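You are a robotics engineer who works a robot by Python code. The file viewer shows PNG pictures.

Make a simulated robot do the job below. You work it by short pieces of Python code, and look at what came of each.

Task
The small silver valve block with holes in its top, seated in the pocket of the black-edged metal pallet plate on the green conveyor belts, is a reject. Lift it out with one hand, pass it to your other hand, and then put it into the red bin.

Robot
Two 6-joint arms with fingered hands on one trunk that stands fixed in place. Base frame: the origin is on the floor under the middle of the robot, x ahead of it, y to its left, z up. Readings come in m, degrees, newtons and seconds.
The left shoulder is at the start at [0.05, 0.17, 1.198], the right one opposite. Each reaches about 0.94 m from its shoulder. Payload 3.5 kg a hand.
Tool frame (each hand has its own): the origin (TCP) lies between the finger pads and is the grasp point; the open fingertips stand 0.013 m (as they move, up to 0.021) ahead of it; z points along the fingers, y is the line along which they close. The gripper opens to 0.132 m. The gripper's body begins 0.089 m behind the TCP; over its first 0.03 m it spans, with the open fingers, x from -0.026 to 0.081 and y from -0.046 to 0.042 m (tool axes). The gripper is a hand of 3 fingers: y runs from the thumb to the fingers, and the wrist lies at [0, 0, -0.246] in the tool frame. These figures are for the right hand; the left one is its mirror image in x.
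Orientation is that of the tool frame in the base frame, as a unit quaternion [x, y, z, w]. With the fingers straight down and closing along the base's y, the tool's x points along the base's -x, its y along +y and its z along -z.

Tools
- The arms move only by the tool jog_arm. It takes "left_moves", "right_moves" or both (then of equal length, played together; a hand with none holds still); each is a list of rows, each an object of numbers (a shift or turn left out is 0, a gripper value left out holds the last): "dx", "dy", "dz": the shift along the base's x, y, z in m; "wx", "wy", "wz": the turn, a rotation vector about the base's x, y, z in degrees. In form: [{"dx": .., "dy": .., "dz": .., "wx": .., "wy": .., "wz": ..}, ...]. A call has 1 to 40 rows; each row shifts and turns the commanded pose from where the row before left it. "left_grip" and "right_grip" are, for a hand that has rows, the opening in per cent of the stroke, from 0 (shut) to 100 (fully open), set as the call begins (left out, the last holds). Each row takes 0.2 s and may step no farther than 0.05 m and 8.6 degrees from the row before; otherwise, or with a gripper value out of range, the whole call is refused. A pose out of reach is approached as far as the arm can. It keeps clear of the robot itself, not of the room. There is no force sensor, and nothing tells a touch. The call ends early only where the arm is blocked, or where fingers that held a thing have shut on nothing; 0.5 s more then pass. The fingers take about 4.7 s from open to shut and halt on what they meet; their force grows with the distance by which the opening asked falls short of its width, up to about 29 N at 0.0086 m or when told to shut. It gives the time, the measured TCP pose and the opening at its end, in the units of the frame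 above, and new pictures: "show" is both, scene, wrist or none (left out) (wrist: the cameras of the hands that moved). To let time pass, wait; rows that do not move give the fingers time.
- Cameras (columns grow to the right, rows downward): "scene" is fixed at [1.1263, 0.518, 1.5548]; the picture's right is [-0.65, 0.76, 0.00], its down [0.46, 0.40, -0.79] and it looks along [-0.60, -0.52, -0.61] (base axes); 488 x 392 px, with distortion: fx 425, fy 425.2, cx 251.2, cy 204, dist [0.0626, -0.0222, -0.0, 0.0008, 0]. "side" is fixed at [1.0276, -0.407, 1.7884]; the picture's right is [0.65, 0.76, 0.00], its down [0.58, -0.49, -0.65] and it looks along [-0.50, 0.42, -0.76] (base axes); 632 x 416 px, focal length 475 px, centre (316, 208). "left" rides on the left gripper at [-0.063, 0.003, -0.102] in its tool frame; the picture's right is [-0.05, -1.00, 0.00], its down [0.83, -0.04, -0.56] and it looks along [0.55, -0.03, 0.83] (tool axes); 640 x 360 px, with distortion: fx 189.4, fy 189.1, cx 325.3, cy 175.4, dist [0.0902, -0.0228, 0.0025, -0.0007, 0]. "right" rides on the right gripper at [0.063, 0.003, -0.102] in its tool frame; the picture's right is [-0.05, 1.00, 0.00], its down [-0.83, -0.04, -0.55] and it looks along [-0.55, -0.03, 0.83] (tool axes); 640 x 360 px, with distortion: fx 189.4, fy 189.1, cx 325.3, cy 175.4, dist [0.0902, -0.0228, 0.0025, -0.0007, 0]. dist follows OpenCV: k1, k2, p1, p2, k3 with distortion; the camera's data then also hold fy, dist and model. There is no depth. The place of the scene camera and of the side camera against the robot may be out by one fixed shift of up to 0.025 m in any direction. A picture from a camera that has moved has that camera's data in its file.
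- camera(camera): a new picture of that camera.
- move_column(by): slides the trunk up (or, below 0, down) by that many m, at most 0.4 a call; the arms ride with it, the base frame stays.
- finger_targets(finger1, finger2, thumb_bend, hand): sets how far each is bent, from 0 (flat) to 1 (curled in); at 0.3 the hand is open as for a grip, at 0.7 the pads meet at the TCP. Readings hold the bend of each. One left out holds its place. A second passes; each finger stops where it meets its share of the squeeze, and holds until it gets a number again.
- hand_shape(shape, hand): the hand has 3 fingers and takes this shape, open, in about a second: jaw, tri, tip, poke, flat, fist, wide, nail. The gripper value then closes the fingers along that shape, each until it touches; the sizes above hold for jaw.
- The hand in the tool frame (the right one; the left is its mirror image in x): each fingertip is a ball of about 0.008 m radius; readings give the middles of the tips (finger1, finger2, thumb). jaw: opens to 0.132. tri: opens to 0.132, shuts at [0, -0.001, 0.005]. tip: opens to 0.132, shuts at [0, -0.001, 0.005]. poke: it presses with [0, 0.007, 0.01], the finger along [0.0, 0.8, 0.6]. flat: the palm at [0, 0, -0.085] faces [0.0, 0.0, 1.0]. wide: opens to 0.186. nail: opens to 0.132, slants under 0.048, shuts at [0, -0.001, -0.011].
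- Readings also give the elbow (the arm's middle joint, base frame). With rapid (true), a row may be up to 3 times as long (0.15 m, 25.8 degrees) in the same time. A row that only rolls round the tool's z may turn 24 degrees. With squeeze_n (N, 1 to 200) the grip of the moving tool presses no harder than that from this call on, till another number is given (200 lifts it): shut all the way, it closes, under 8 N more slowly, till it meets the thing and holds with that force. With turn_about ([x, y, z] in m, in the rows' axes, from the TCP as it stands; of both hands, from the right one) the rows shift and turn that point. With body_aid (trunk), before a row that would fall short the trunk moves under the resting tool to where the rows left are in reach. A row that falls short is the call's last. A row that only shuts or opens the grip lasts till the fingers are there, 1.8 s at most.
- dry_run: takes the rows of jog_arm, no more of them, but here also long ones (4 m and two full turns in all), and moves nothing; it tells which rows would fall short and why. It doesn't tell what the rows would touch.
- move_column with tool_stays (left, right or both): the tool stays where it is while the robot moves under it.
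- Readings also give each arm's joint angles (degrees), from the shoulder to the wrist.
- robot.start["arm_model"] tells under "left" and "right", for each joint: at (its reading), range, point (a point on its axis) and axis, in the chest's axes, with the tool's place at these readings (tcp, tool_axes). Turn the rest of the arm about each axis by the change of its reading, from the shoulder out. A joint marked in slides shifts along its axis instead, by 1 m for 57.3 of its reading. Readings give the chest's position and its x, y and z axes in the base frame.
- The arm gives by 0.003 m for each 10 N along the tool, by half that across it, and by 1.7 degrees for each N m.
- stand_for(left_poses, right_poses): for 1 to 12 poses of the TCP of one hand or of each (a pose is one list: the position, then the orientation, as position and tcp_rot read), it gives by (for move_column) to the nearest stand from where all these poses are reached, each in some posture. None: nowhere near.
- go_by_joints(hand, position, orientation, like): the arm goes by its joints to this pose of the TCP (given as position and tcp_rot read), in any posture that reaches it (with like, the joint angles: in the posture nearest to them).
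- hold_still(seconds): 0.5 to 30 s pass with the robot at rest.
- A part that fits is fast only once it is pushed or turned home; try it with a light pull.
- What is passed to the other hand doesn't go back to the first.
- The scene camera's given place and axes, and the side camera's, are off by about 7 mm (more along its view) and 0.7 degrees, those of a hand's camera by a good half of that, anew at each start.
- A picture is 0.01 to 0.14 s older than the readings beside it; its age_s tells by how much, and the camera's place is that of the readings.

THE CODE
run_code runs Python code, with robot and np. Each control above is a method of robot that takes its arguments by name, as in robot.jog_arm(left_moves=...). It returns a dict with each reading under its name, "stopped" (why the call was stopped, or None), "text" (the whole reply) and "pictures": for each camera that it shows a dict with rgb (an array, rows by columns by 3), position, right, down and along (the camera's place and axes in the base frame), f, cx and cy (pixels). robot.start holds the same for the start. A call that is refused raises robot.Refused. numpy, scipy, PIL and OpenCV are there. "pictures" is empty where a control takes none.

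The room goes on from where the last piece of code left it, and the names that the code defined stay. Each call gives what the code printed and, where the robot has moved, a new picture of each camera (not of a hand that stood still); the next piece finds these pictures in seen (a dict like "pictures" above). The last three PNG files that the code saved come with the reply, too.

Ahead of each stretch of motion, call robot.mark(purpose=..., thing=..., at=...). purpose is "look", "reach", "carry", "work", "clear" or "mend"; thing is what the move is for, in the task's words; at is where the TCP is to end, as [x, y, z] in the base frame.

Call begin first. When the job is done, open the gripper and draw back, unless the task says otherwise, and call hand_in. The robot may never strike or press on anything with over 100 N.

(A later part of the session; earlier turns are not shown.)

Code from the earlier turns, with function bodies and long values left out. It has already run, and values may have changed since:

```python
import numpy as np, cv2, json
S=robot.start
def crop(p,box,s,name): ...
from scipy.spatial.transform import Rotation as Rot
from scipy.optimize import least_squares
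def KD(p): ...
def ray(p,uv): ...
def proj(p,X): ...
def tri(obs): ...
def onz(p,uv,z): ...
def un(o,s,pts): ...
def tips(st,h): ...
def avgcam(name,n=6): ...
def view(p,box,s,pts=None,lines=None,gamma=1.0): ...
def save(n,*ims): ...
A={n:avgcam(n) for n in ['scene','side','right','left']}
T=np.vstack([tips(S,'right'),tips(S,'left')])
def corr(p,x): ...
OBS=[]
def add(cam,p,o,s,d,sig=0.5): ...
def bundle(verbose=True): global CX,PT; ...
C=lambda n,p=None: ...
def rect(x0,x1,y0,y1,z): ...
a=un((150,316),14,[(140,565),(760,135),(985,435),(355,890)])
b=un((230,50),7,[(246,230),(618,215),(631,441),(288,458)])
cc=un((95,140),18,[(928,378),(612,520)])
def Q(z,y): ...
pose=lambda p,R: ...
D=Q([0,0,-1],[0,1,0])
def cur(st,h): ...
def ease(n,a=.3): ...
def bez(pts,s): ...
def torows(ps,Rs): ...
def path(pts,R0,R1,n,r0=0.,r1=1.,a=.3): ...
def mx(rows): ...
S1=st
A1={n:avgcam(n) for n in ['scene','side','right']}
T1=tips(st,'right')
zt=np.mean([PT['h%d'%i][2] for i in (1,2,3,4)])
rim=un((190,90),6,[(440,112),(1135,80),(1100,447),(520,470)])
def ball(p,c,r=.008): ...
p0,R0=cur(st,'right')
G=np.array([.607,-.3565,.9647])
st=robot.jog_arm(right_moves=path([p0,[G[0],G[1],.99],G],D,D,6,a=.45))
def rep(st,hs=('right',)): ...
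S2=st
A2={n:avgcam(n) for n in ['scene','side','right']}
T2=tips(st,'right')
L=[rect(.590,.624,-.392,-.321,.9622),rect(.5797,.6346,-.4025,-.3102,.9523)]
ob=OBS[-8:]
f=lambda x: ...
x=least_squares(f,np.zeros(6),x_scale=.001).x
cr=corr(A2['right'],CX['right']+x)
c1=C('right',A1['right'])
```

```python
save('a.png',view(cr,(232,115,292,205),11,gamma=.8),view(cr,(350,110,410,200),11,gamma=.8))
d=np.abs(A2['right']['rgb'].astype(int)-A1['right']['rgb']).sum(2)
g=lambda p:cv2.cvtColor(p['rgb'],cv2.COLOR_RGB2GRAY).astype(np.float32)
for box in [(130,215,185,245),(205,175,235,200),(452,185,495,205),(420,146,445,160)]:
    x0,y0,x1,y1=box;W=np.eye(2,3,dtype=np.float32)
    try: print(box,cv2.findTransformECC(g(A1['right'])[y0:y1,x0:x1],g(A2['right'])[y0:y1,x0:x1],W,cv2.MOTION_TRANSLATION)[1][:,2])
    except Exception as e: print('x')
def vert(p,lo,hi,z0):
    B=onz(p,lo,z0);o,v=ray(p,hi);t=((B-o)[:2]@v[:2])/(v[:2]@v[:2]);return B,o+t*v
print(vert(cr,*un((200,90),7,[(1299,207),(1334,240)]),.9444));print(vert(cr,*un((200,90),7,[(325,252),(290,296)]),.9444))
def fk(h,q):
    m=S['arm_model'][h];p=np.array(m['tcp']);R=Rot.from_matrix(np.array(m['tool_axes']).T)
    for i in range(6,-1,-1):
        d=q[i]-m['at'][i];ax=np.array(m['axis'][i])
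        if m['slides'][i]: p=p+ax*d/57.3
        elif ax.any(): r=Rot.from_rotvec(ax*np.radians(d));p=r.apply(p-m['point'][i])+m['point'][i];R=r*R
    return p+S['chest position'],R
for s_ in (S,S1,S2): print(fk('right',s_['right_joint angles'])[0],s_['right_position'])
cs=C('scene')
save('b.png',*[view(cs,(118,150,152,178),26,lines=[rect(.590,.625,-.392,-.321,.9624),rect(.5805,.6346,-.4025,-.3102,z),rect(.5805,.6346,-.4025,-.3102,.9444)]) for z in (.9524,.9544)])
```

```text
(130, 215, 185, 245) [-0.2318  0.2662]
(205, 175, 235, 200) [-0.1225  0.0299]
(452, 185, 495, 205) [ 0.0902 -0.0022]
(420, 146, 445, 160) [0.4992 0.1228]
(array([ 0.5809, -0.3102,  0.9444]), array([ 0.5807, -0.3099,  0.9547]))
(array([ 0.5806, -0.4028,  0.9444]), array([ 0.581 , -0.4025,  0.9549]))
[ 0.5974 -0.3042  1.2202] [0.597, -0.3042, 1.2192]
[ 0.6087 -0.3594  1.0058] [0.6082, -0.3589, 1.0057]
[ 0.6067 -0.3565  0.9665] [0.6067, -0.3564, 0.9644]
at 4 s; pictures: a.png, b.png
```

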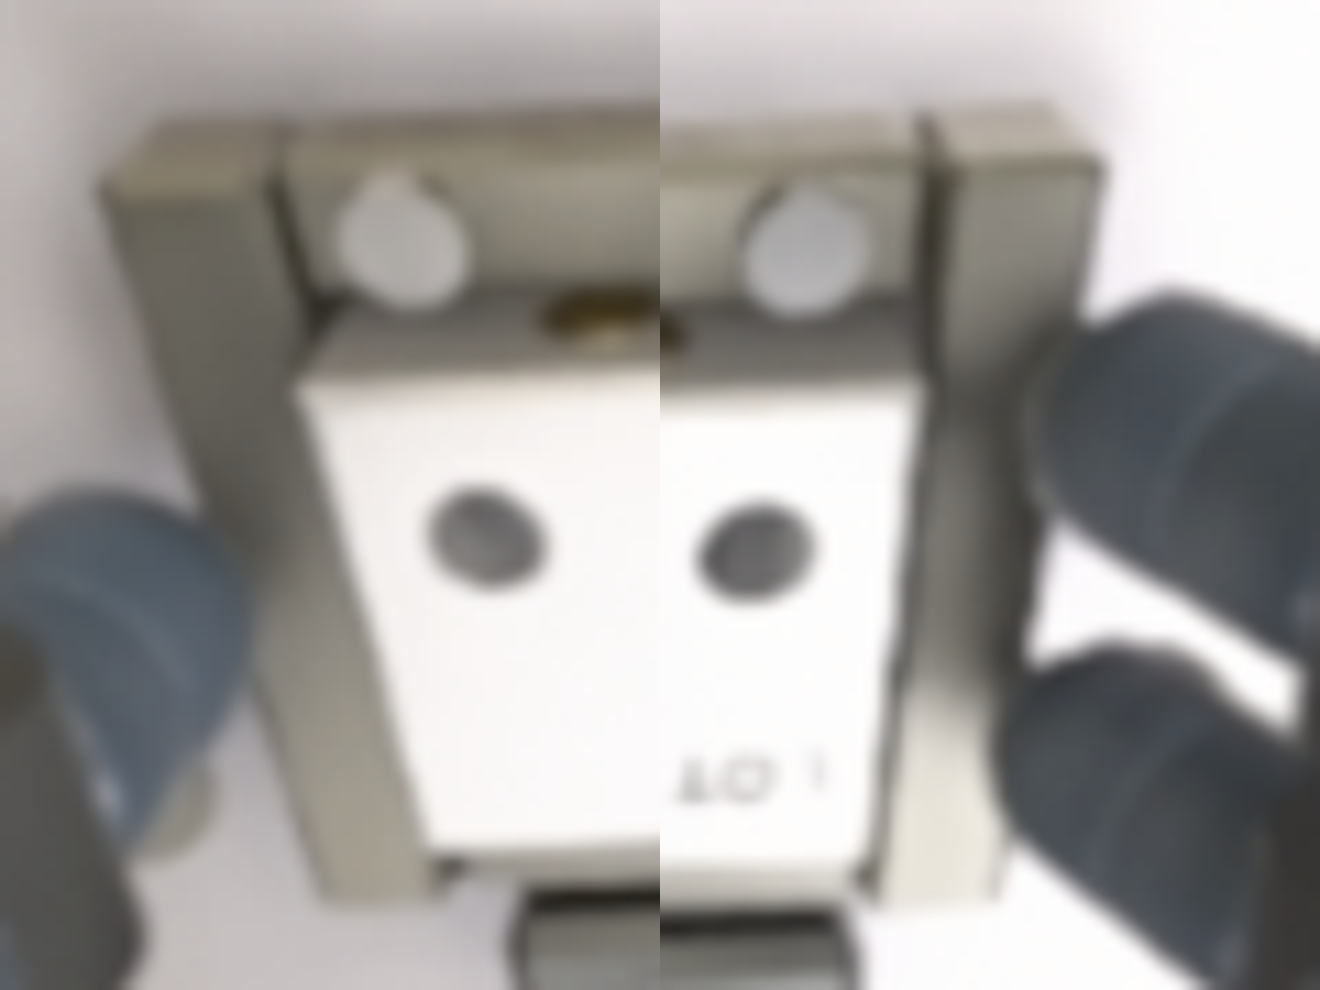

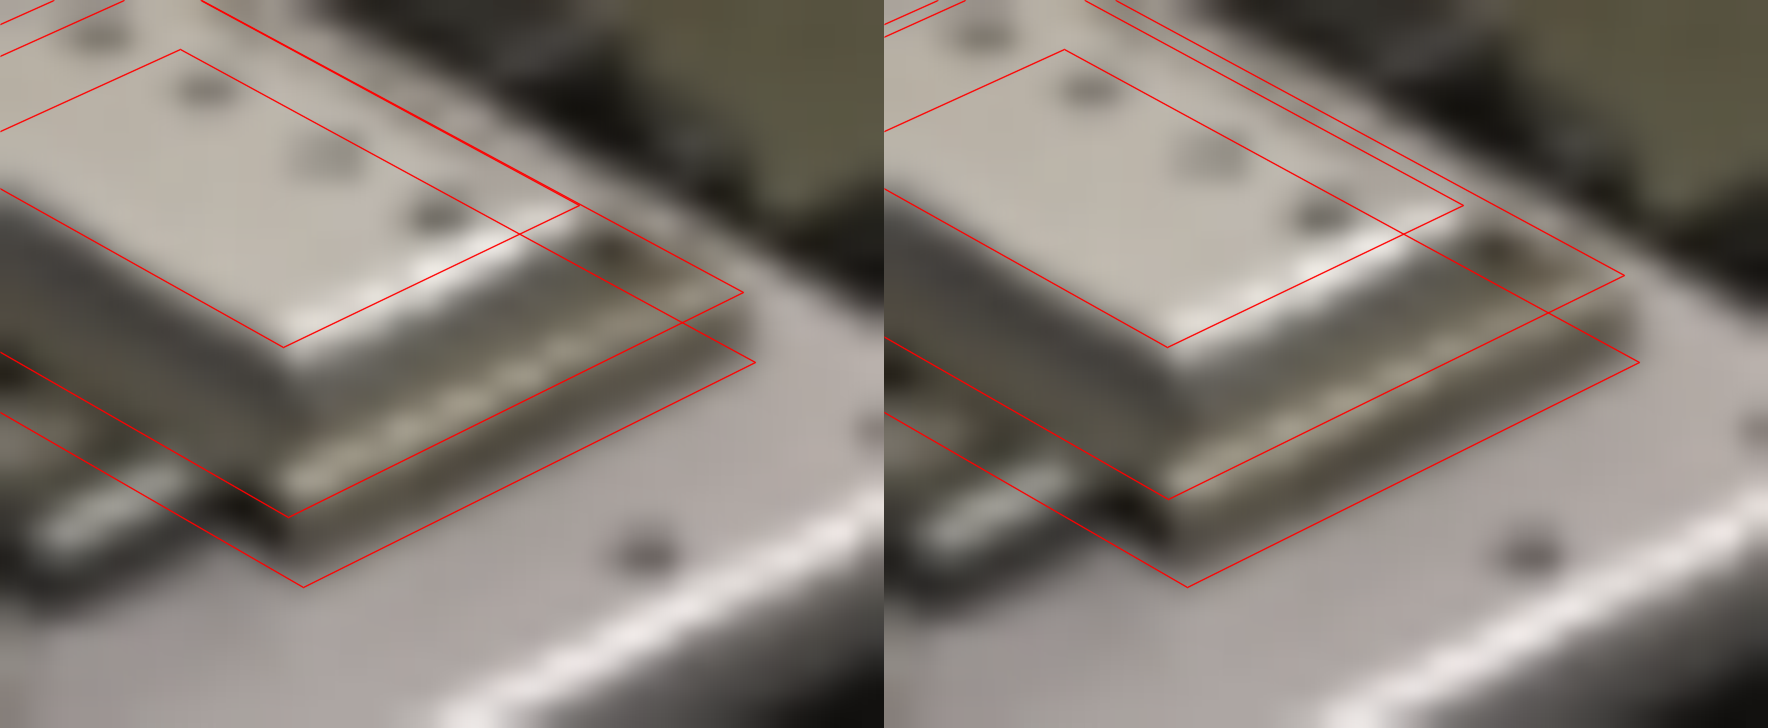

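```python
robot.mark(purpose='reach',thing='small silver valve block',at=[.607,-.3565,.966])
st=robot.jog_arm(right_moves=[{'dz':.0012},{},{},{},{}],right_grip=0,squeeze_n=16)
rep(st)
S3=st;A3={n:avgcam(n) for n in ['scene','side','right']};T3=tips(st,'right')
L=[rect(.590,.624,-.392,-.321,.9624)]
cr=C('right',A3['right']);print(A3['right']['position'],fk('right',st['right_joint angles'])[0])
save('a.png',view(cr,(200,90,440,240),7,T3,L,gamma=.8))
save('b.png',view(C('scene',A3['scene']),(85,120,175,190),12,T3,gamma=.8),view(C('side',A3['side']),(140,300,240,392),8,T3,gamma=.8))
```

```text
t 5.6 stopped None
right [0.6055, -0.3552, 0.9677] [0.0, 1.0, 0.002, 0.001] 0.0709 [[0.0117, 0.0435, 0.0053], [-0.0116, 0.044, 0.0054], [0.0, -0.0443, 0.004]] [18.6, 91.6, 0.0, 9.4, 0.3, -91.4, -108.7] 
 [[ 0.5938 -0.3117  0.9626]
 [ 0.6171 -0.3112  0.9625]
 [ 0.6055 -0.3995  0.9635]]
[ 0.5408 -0.3529  1.0693] [ 0.6052 -0.3552  0.9675]
at 6 s; pictures: scene, right, side, a.png, b.png
```

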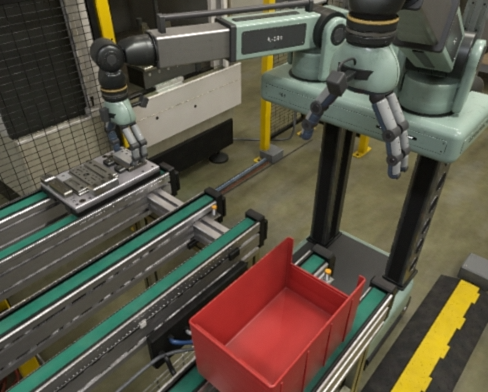

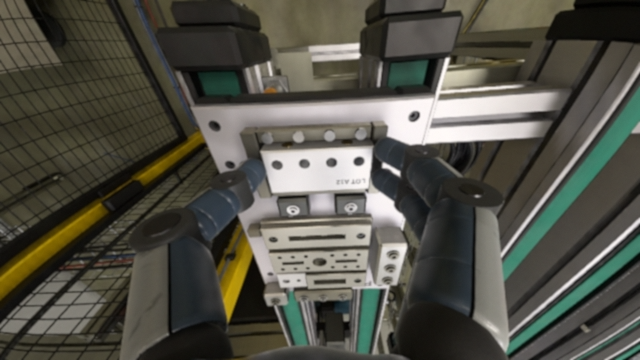

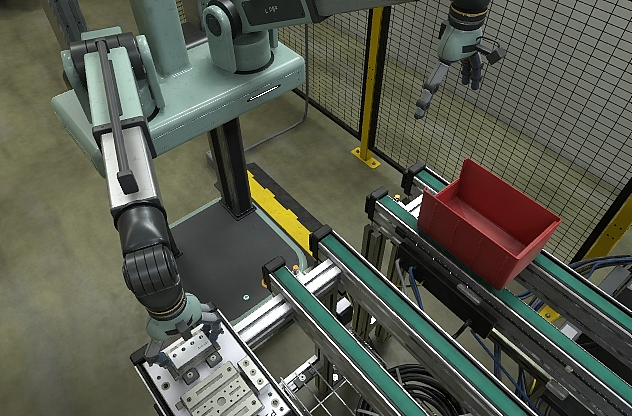

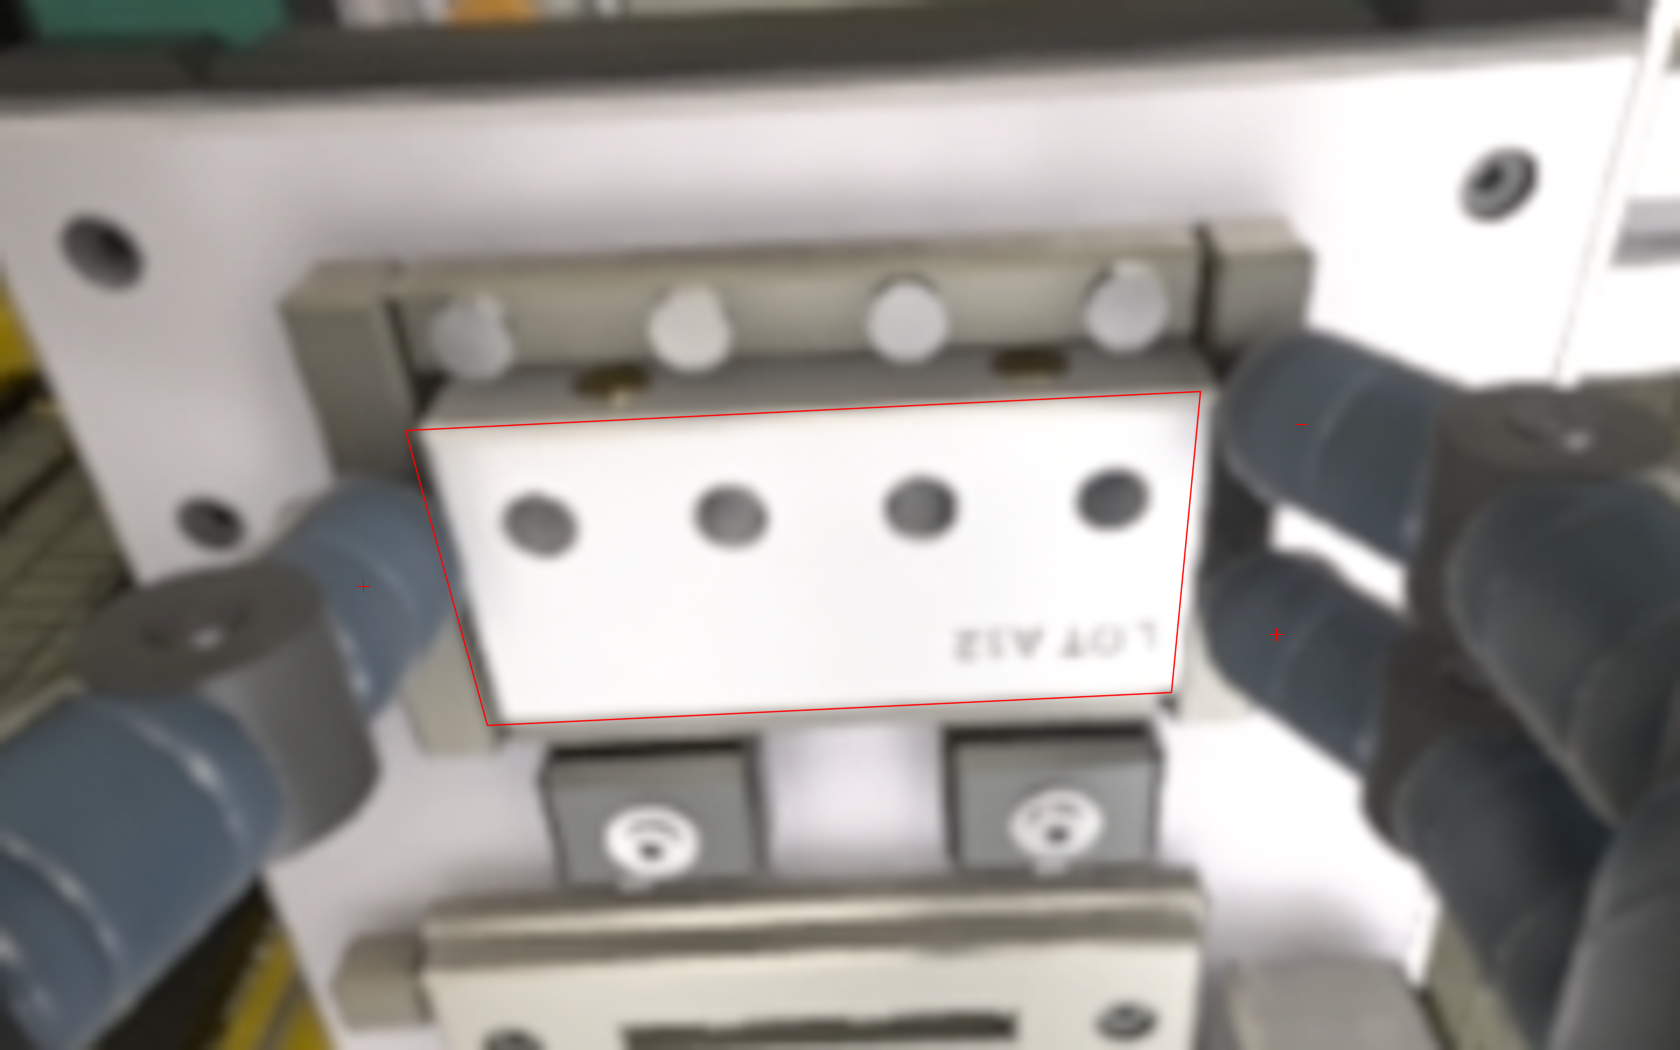

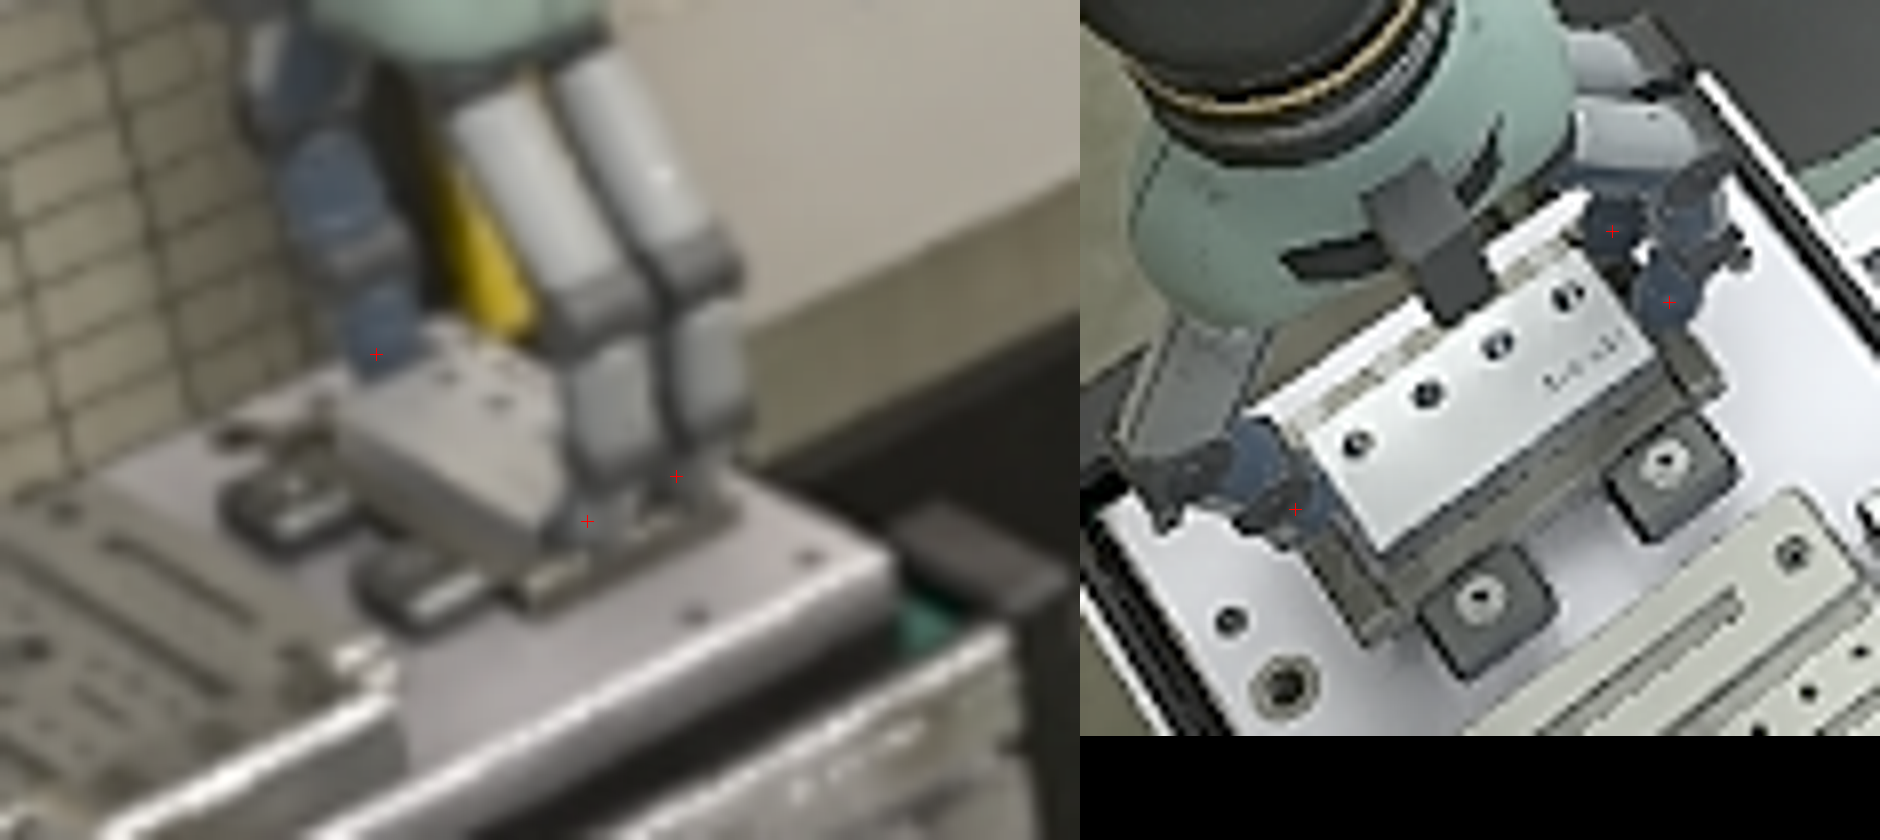

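```python
robot.mark(purpose='carry',thing='small silver valve block',at=[.607,-.3565,.991])
st=robot.jog_arm(right_moves=[{'dz':v} for v in (.003,.006,.008,.008)])
rep(st)
S4=st;A4={n:avgcam(n,4) for n in ['scene','side','right']};T4=tips(st,'right')
def holes(p,guess):
    G_=g(p);out=[]
    for u,v in guess:
        for _ in range(3):
            x0,y0=int(round(u))-7,int(round(v))-7;w=G_[y0:y0+15,x0:x0+15];w=np.clip((np.percentile(w,80)-w-15)/40,0,1);yy,xx=np.mgrid[:15,:15];u,v=x0+(w*xx).sum()/w.sum(),y0+(w*yy).sum()/w.sum()
        out.append((u,v))
    return np.array(out)
H3=holes(A3['right'],un((200,90),7,[(540,524),(731,516),(921,507),(1112,498)]));H4=holes(A4['right'],H3);print(H3,H4-H3)
save('a.png',view(A4['right'],(200,90,440,240),7,gamma=.8))
save('b.png',view(C('scene',A4['scene']),(85,120,175,190),12,T4,gamma=.8),view(C('side',A4['side']),(140,300,240,392),8,T4,gamma=.8))
```

```text
t 6.9 stopped stopped in row 4 (right hand): the held thing left the tool; the commanded pose is now the measured one
right [0.6067, -0.3577, 0.991] [0.0, 1.0, 0.0, -0.002] 0.0312 [[0.0126, 0.0226, 0.0049], [-0.0115, 0.0222, 0.0048], [-0.0002, -0.0226, 0.0021]] [18.5, 93.9, 0.0, 9.6, -0.1, -94.0, -108.6] 
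 [[ 0.5941 -0.3351  0.9862]
 [ 0.6182 -0.3355  0.9862]
 [ 0.6069 -0.3803  0.9889]]
code14:10: RuntimeWarning: invalid value encountered in scalar divide
  x0,y0=int(round(u))-7,int(round(v))-7;w=G_[y0:y0+15,x0:x0+15];w=np.clip((np.percentile(w,80)-w-15)/40,0,1);yy,xx=np.mgrid[:15,:15];u,v=x0+(w*xx).sum()/w.sum(),y0+(w*yy).sum()/w.sum()
Traceback (most recent call last):
  File "code14", line 13, in <module>
    H3=holes(A3['right'],un((200,90),7,[(540,524),(731,516),(921,507),(1112,498)]));H4=holes(A4['right'],H3);print(H3,H4-H3)
                                                                                       ~~~~~^^^^^^^^^^^^^^^^
  File "code14", line 10, in holes
    x0,y0=int(round(u))-7,int(round(v))-7;w=G_[y0:y0+15,x0:x0+15];w=np.clip((np.percentile(w,80)-w-15)/40,0,1);yy,xx=np.mgrid[:15,:15];u,v=x0+(w*xx).sum()/w.sum(),y0+(w*yy).sum()/w.sum()
              ~~~~~^^^
ValueError: cannot convert float NaN to integer
at 8 s; pictures: scene, right, side
```

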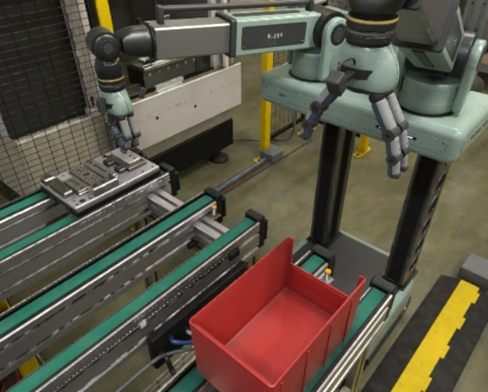

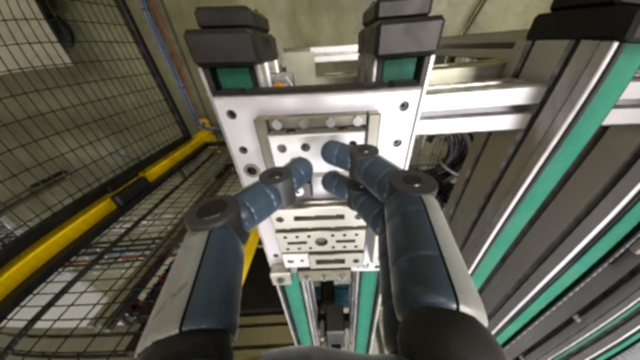

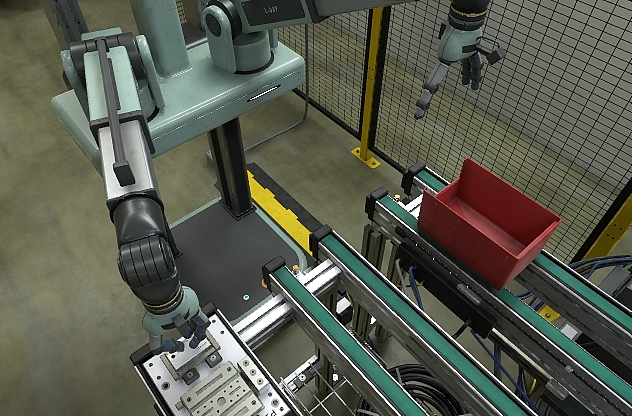

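```python
r_=robot.camera(camera='right');print(r_['text'])
L=[rect(.590,.624,-.392,-.321,.9624),rect(.5808,.6346,-.4026,-.310,.9544)]
save('a.png',view(C('right',A4['right']),(200,90,440,240),7,None,L,gamma=.8))
save('b.png',view(C('scene',A4['scene']),(85,100,175,190),10,None,gamma=.8),view(C('side',A4['side']),(140,300,240,392),10,None,L,gamma=.8))
save('c.png',view(A['scene'],(288,90,335,150),14,gamma=.7),view(A['scene'],(372,125,419,185),14,gamma=.7),view(A['side'],(115,240,150,290),14,gamma=.7))
```

```text
taken
at 8 s; pictures: a.png, b.png, c.png
```

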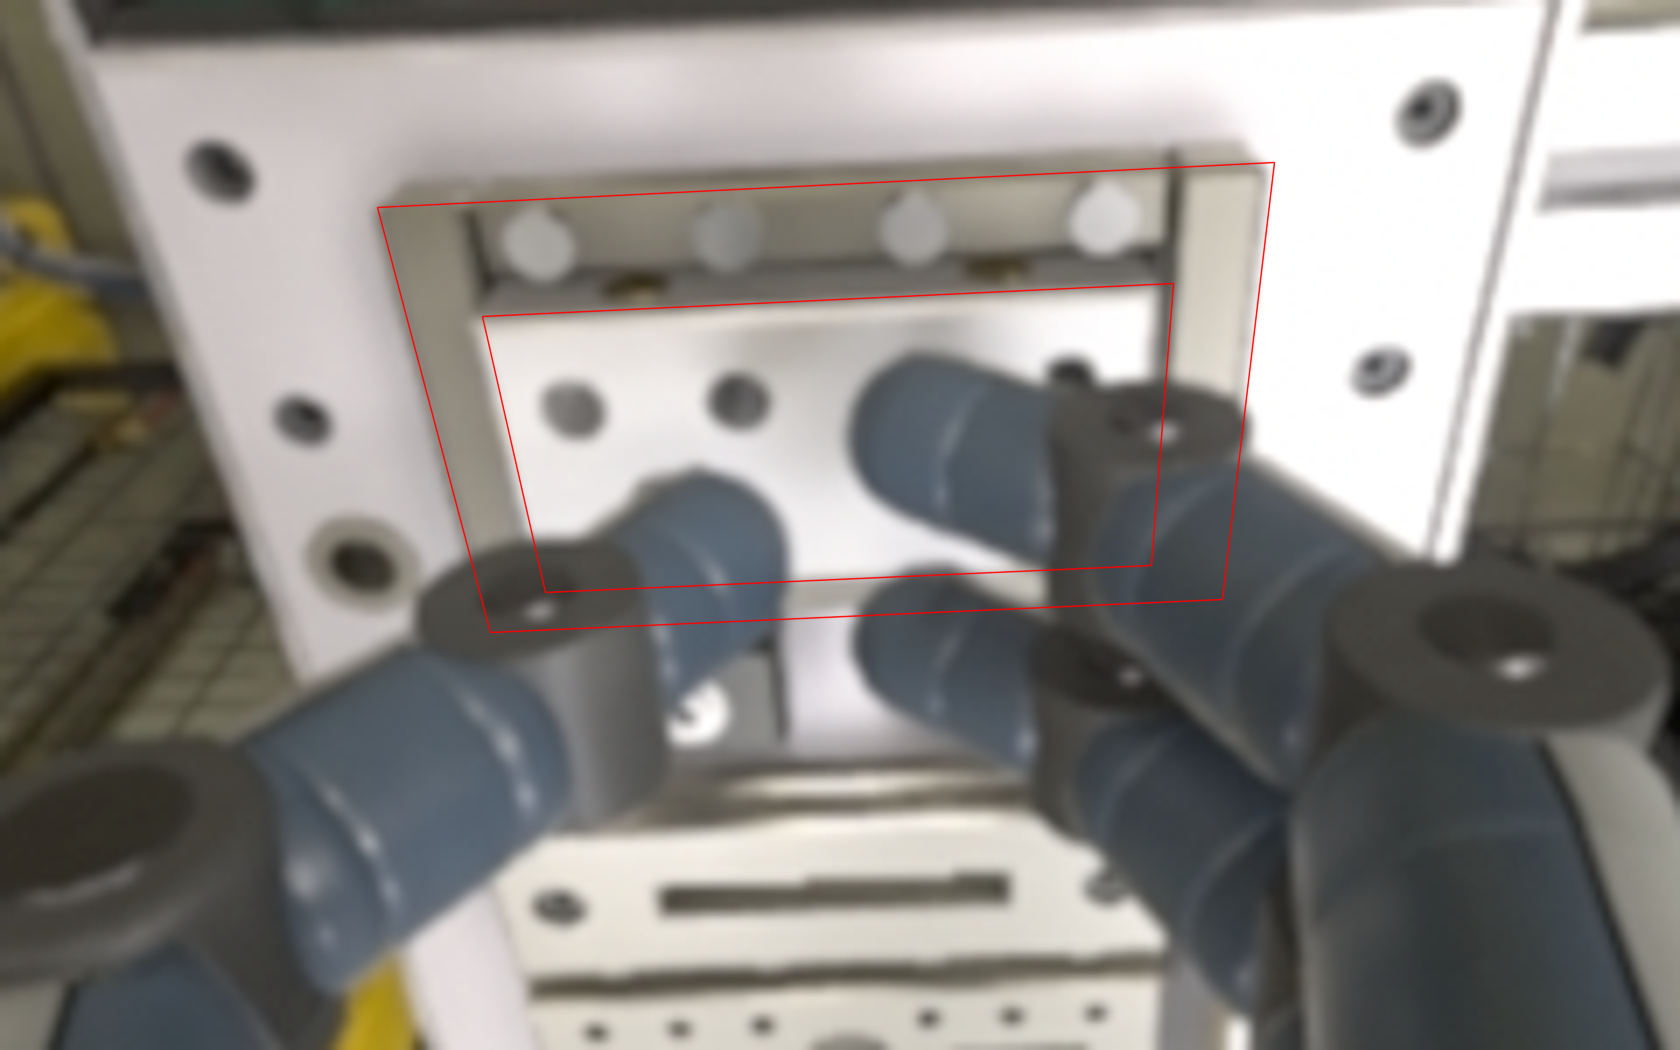

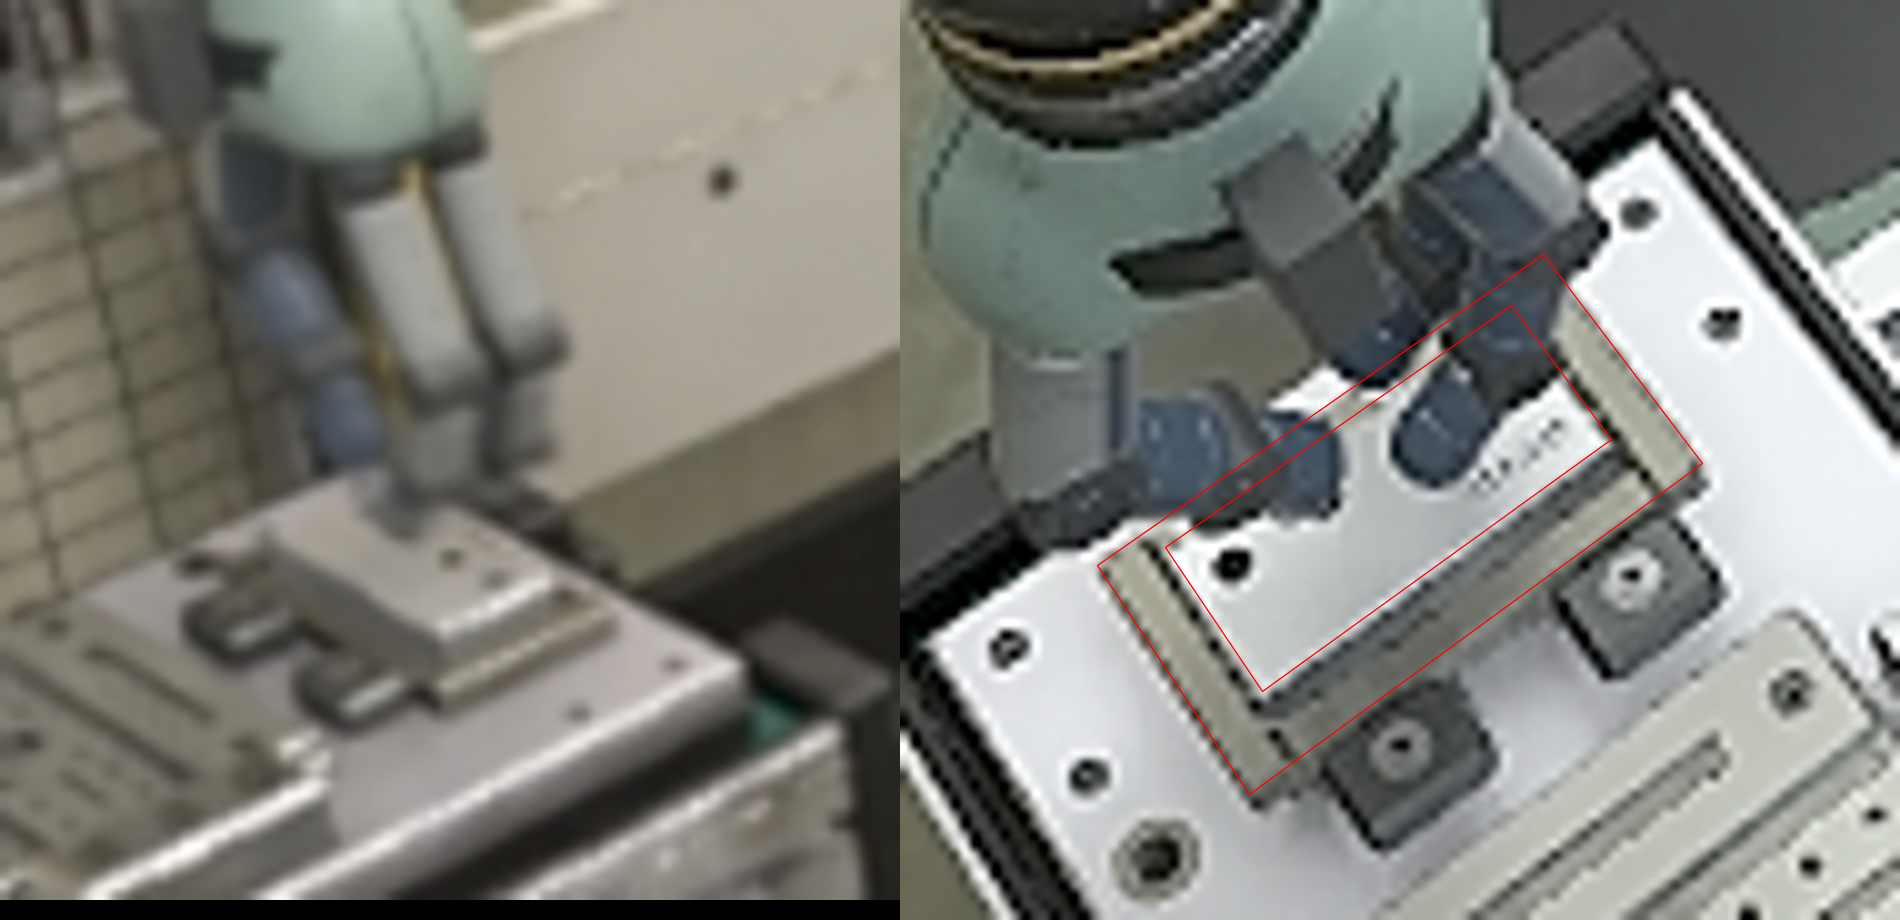

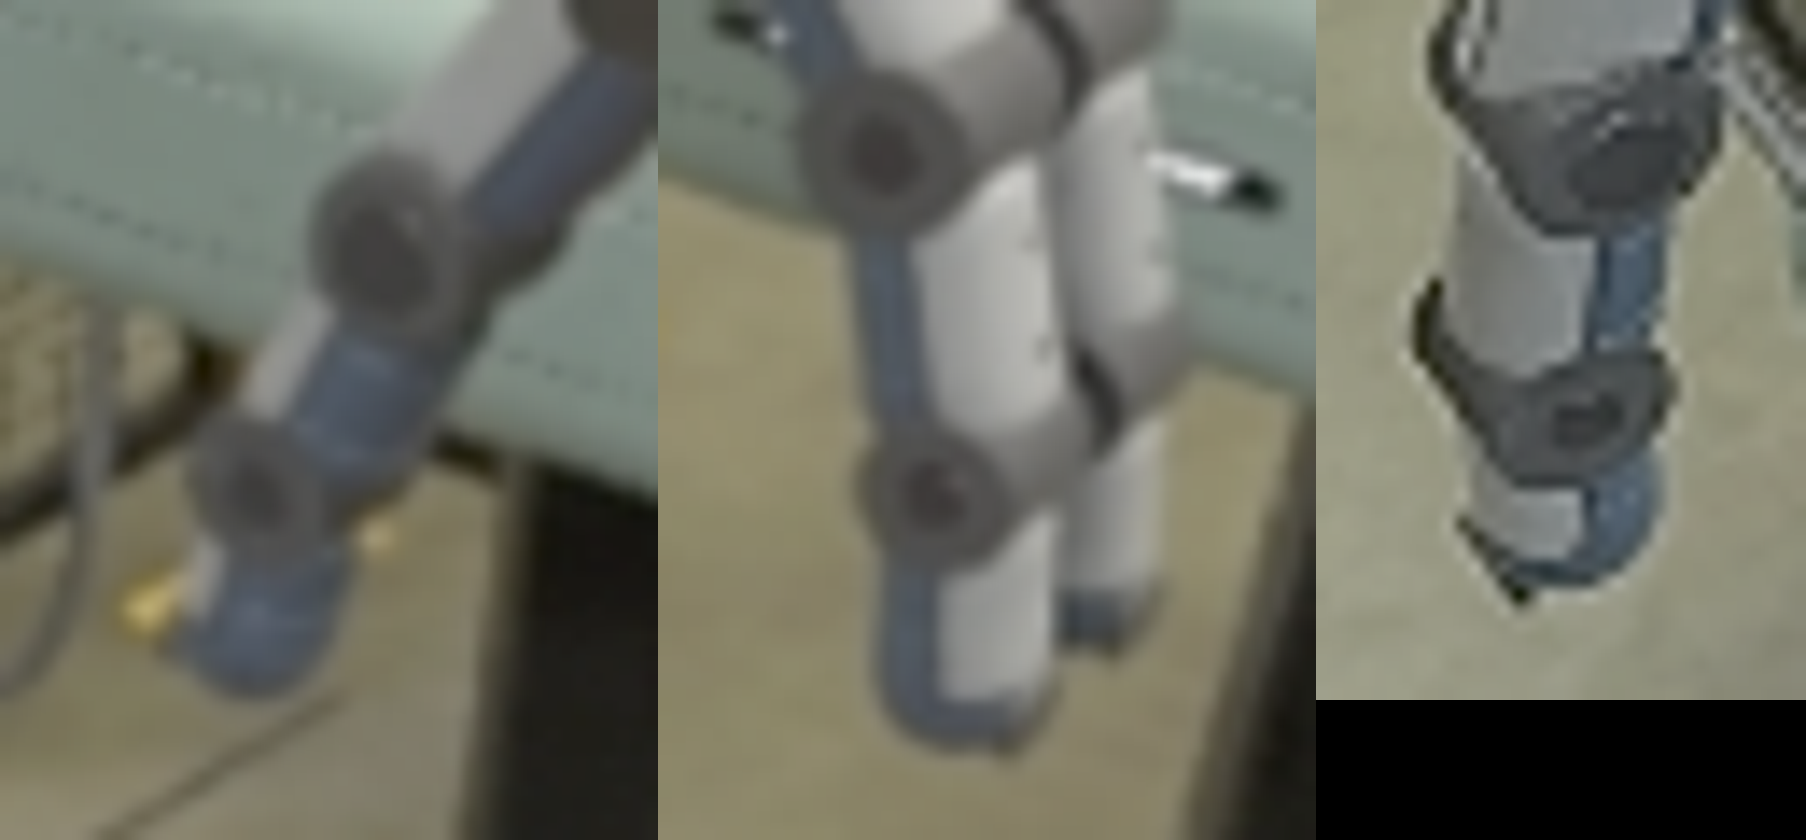

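```python
def toolcam(h):
    sg=1 if h=='right' else -1
    p_,R_=cur(S,h);q=dict(A[h]);q['position']=np.array([sg*.0632,.0026,-.1024])
    for k in('right','down','along'): q[k]=R_.inv().apply(A[h][k])
    return corr(q,CX[h])
tc=toolcam('right');print(tc['position'])
def onx(p,uv,x):
    o,v=ray(p,uv);return o+v*(x-o[0])/v[0]
for nm,o,s_,f1,th in[('132',(120,100),4,(1345,203),(255,322)),('82',(190,90),6,(1445,366),(165,535)),('71',(200,90),7,(1552,427),(190,622)),('shut',(200,90),7,(1147,418),(527,594))]:
    print(nm,onx(tc,un(o,s_,[f1])[0],.023),onx(tc,un(o,s_,[th])[0],.0128))
def withimg(c,p): q=dict(c);q['rgb']=p['rgb'];return q
save('a.png',view(A3['right'],(222,140,282,205),14,gamma=.6),view(A3['right'],(358,128,418,200),13,gamma=.6))
save('b.png',view(A3['side'],(150,345,185,380),22,gamma=.6),view(A3['side'],(195,318,230,353),22,gamma=.6))
save('c.png',view(A3['scene'],(120,150,155,178),24,gamma=.8),view(A2['scene'],(120,150,155,178),24,gamma=.8))
```

```text
[ 0.0658  0.0068 -0.1043]
132 [ 0.023   0.0656 -0.0235] [ 0.0128 -0.0663 -0.022 ]
82 [ 0.023   0.055  -0.0223] [ 0.0128 -0.0498 -0.0223]
71 [ 0.023   0.0511 -0.0218] [ 0.0128 -0.045  -0.0224]
shut [ 0.023   0.0249 -0.0171] [ 0.0128 -0.0212 -0.0208]
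at 8 s; pictures: a.png, b.png, c.png
```

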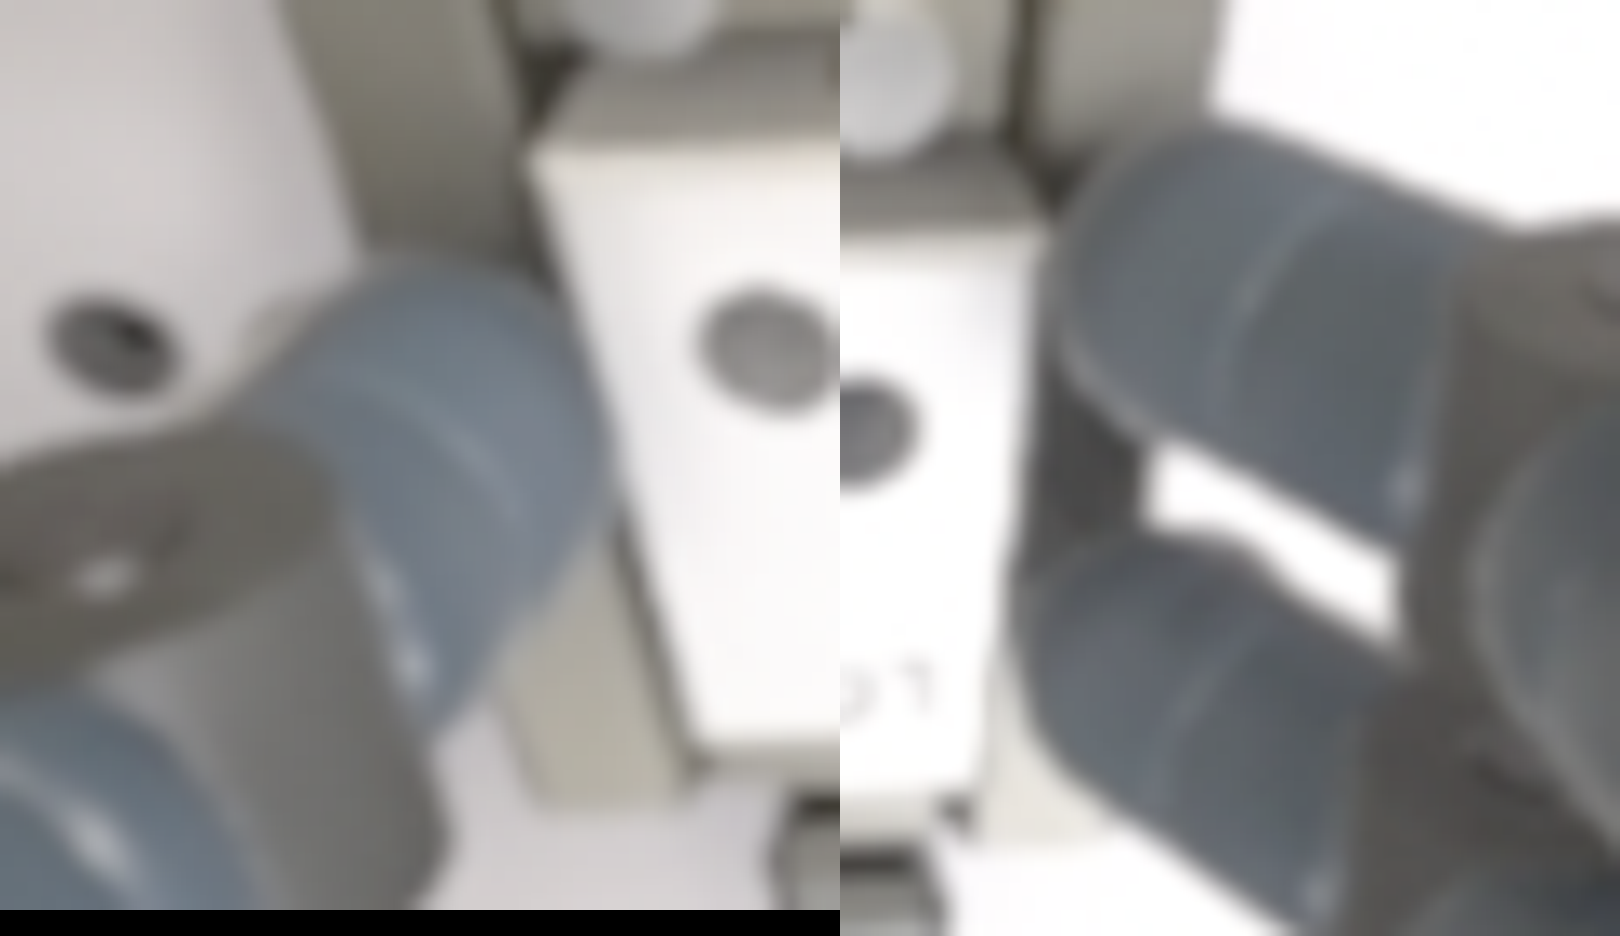

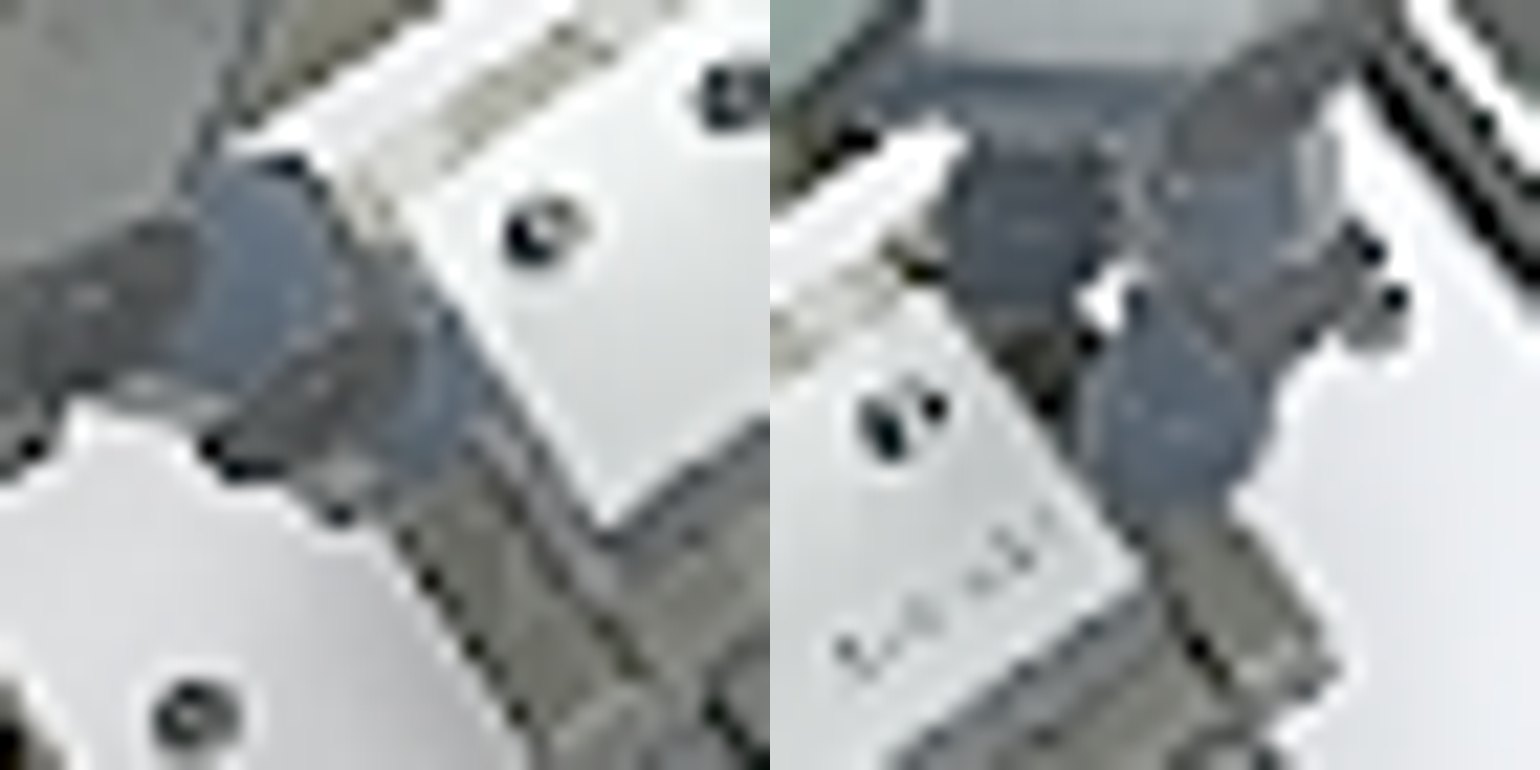

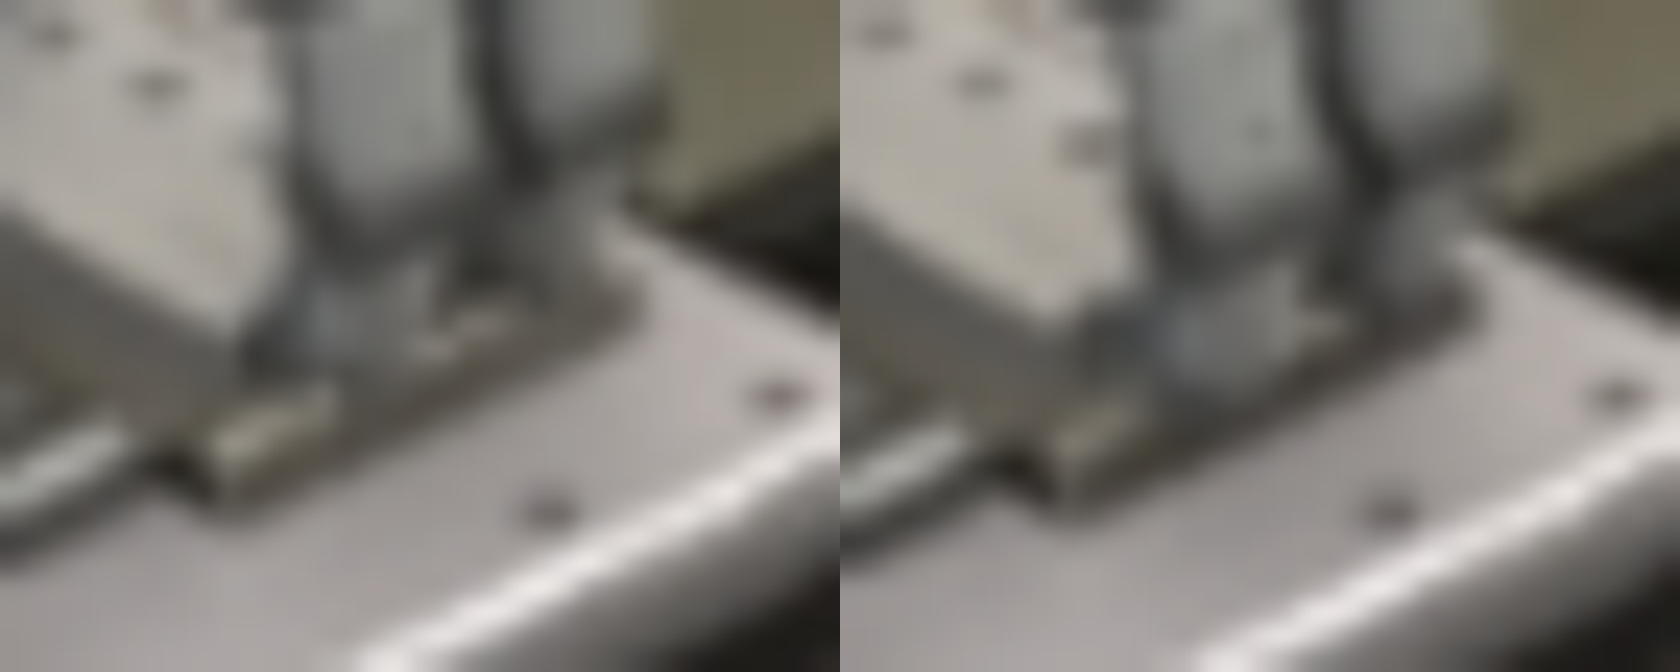

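```python
cs=C('side');p_,R_=cur(S,'right')
n1,n2=un((115,240),14,[(1460-1316,520),(1522-1316,603)])
pl_,Rl_=cur(S,'left')
n3=un((288,90),14,[(165,650)])[0]
def f(x):
    w,d,z=x
    return np.r_[proj(cs,T[2]+[-w,-d,-z])[0]-n1,proj(cs,T[2]+[w,-d,-z])[0]-n2,proj(C('scene'),T[5]+[w,-d,-z])[0]-n3]
s_=least_squares(f,[.005,.008,.005],x_scale=.001);print(s_.x,s_.fun)
AL={n:avgcam(n,16) for n in ['scene','side']}
save('a.png',view(C('scene',AL['scene']),(293,118,323,148),22,T[3:],[ball(C('scene'),T[5],.009)],gamma=.7),view(C('scene',AL['scene']),(383,155,413,185),22,T[3:],[ball(C('scene'),T[3])],gamma=.7))
save('b.png',view(C('side',AL['side']),(408,100,432,124),26,T,[ball(cs,T[5],.009)],gamma=.7),view(cs,(120,262,144,286),26,T,[ball(cs,T[2],.009)],gamma=.7),view(C('side',AL['side']),(458,70,482,94),26,T,gamma=.7))
c2=corr(A2['right'],CX['right']+x)
save('c.png',view(c2,(235,112,400,160),11,None,[[[.5808,y,z] for y in np.linspace(-.4026,-.310,9)] for z in(.9444,.9544)],gamma=.8))
```

```text
[0.0064 0.0079 0.0033] [ 0.3671  0.0967  0.1788  0.269  -0.2348 -0.4736]
at 8 s; pictures: a.png, b.png, c.png
```

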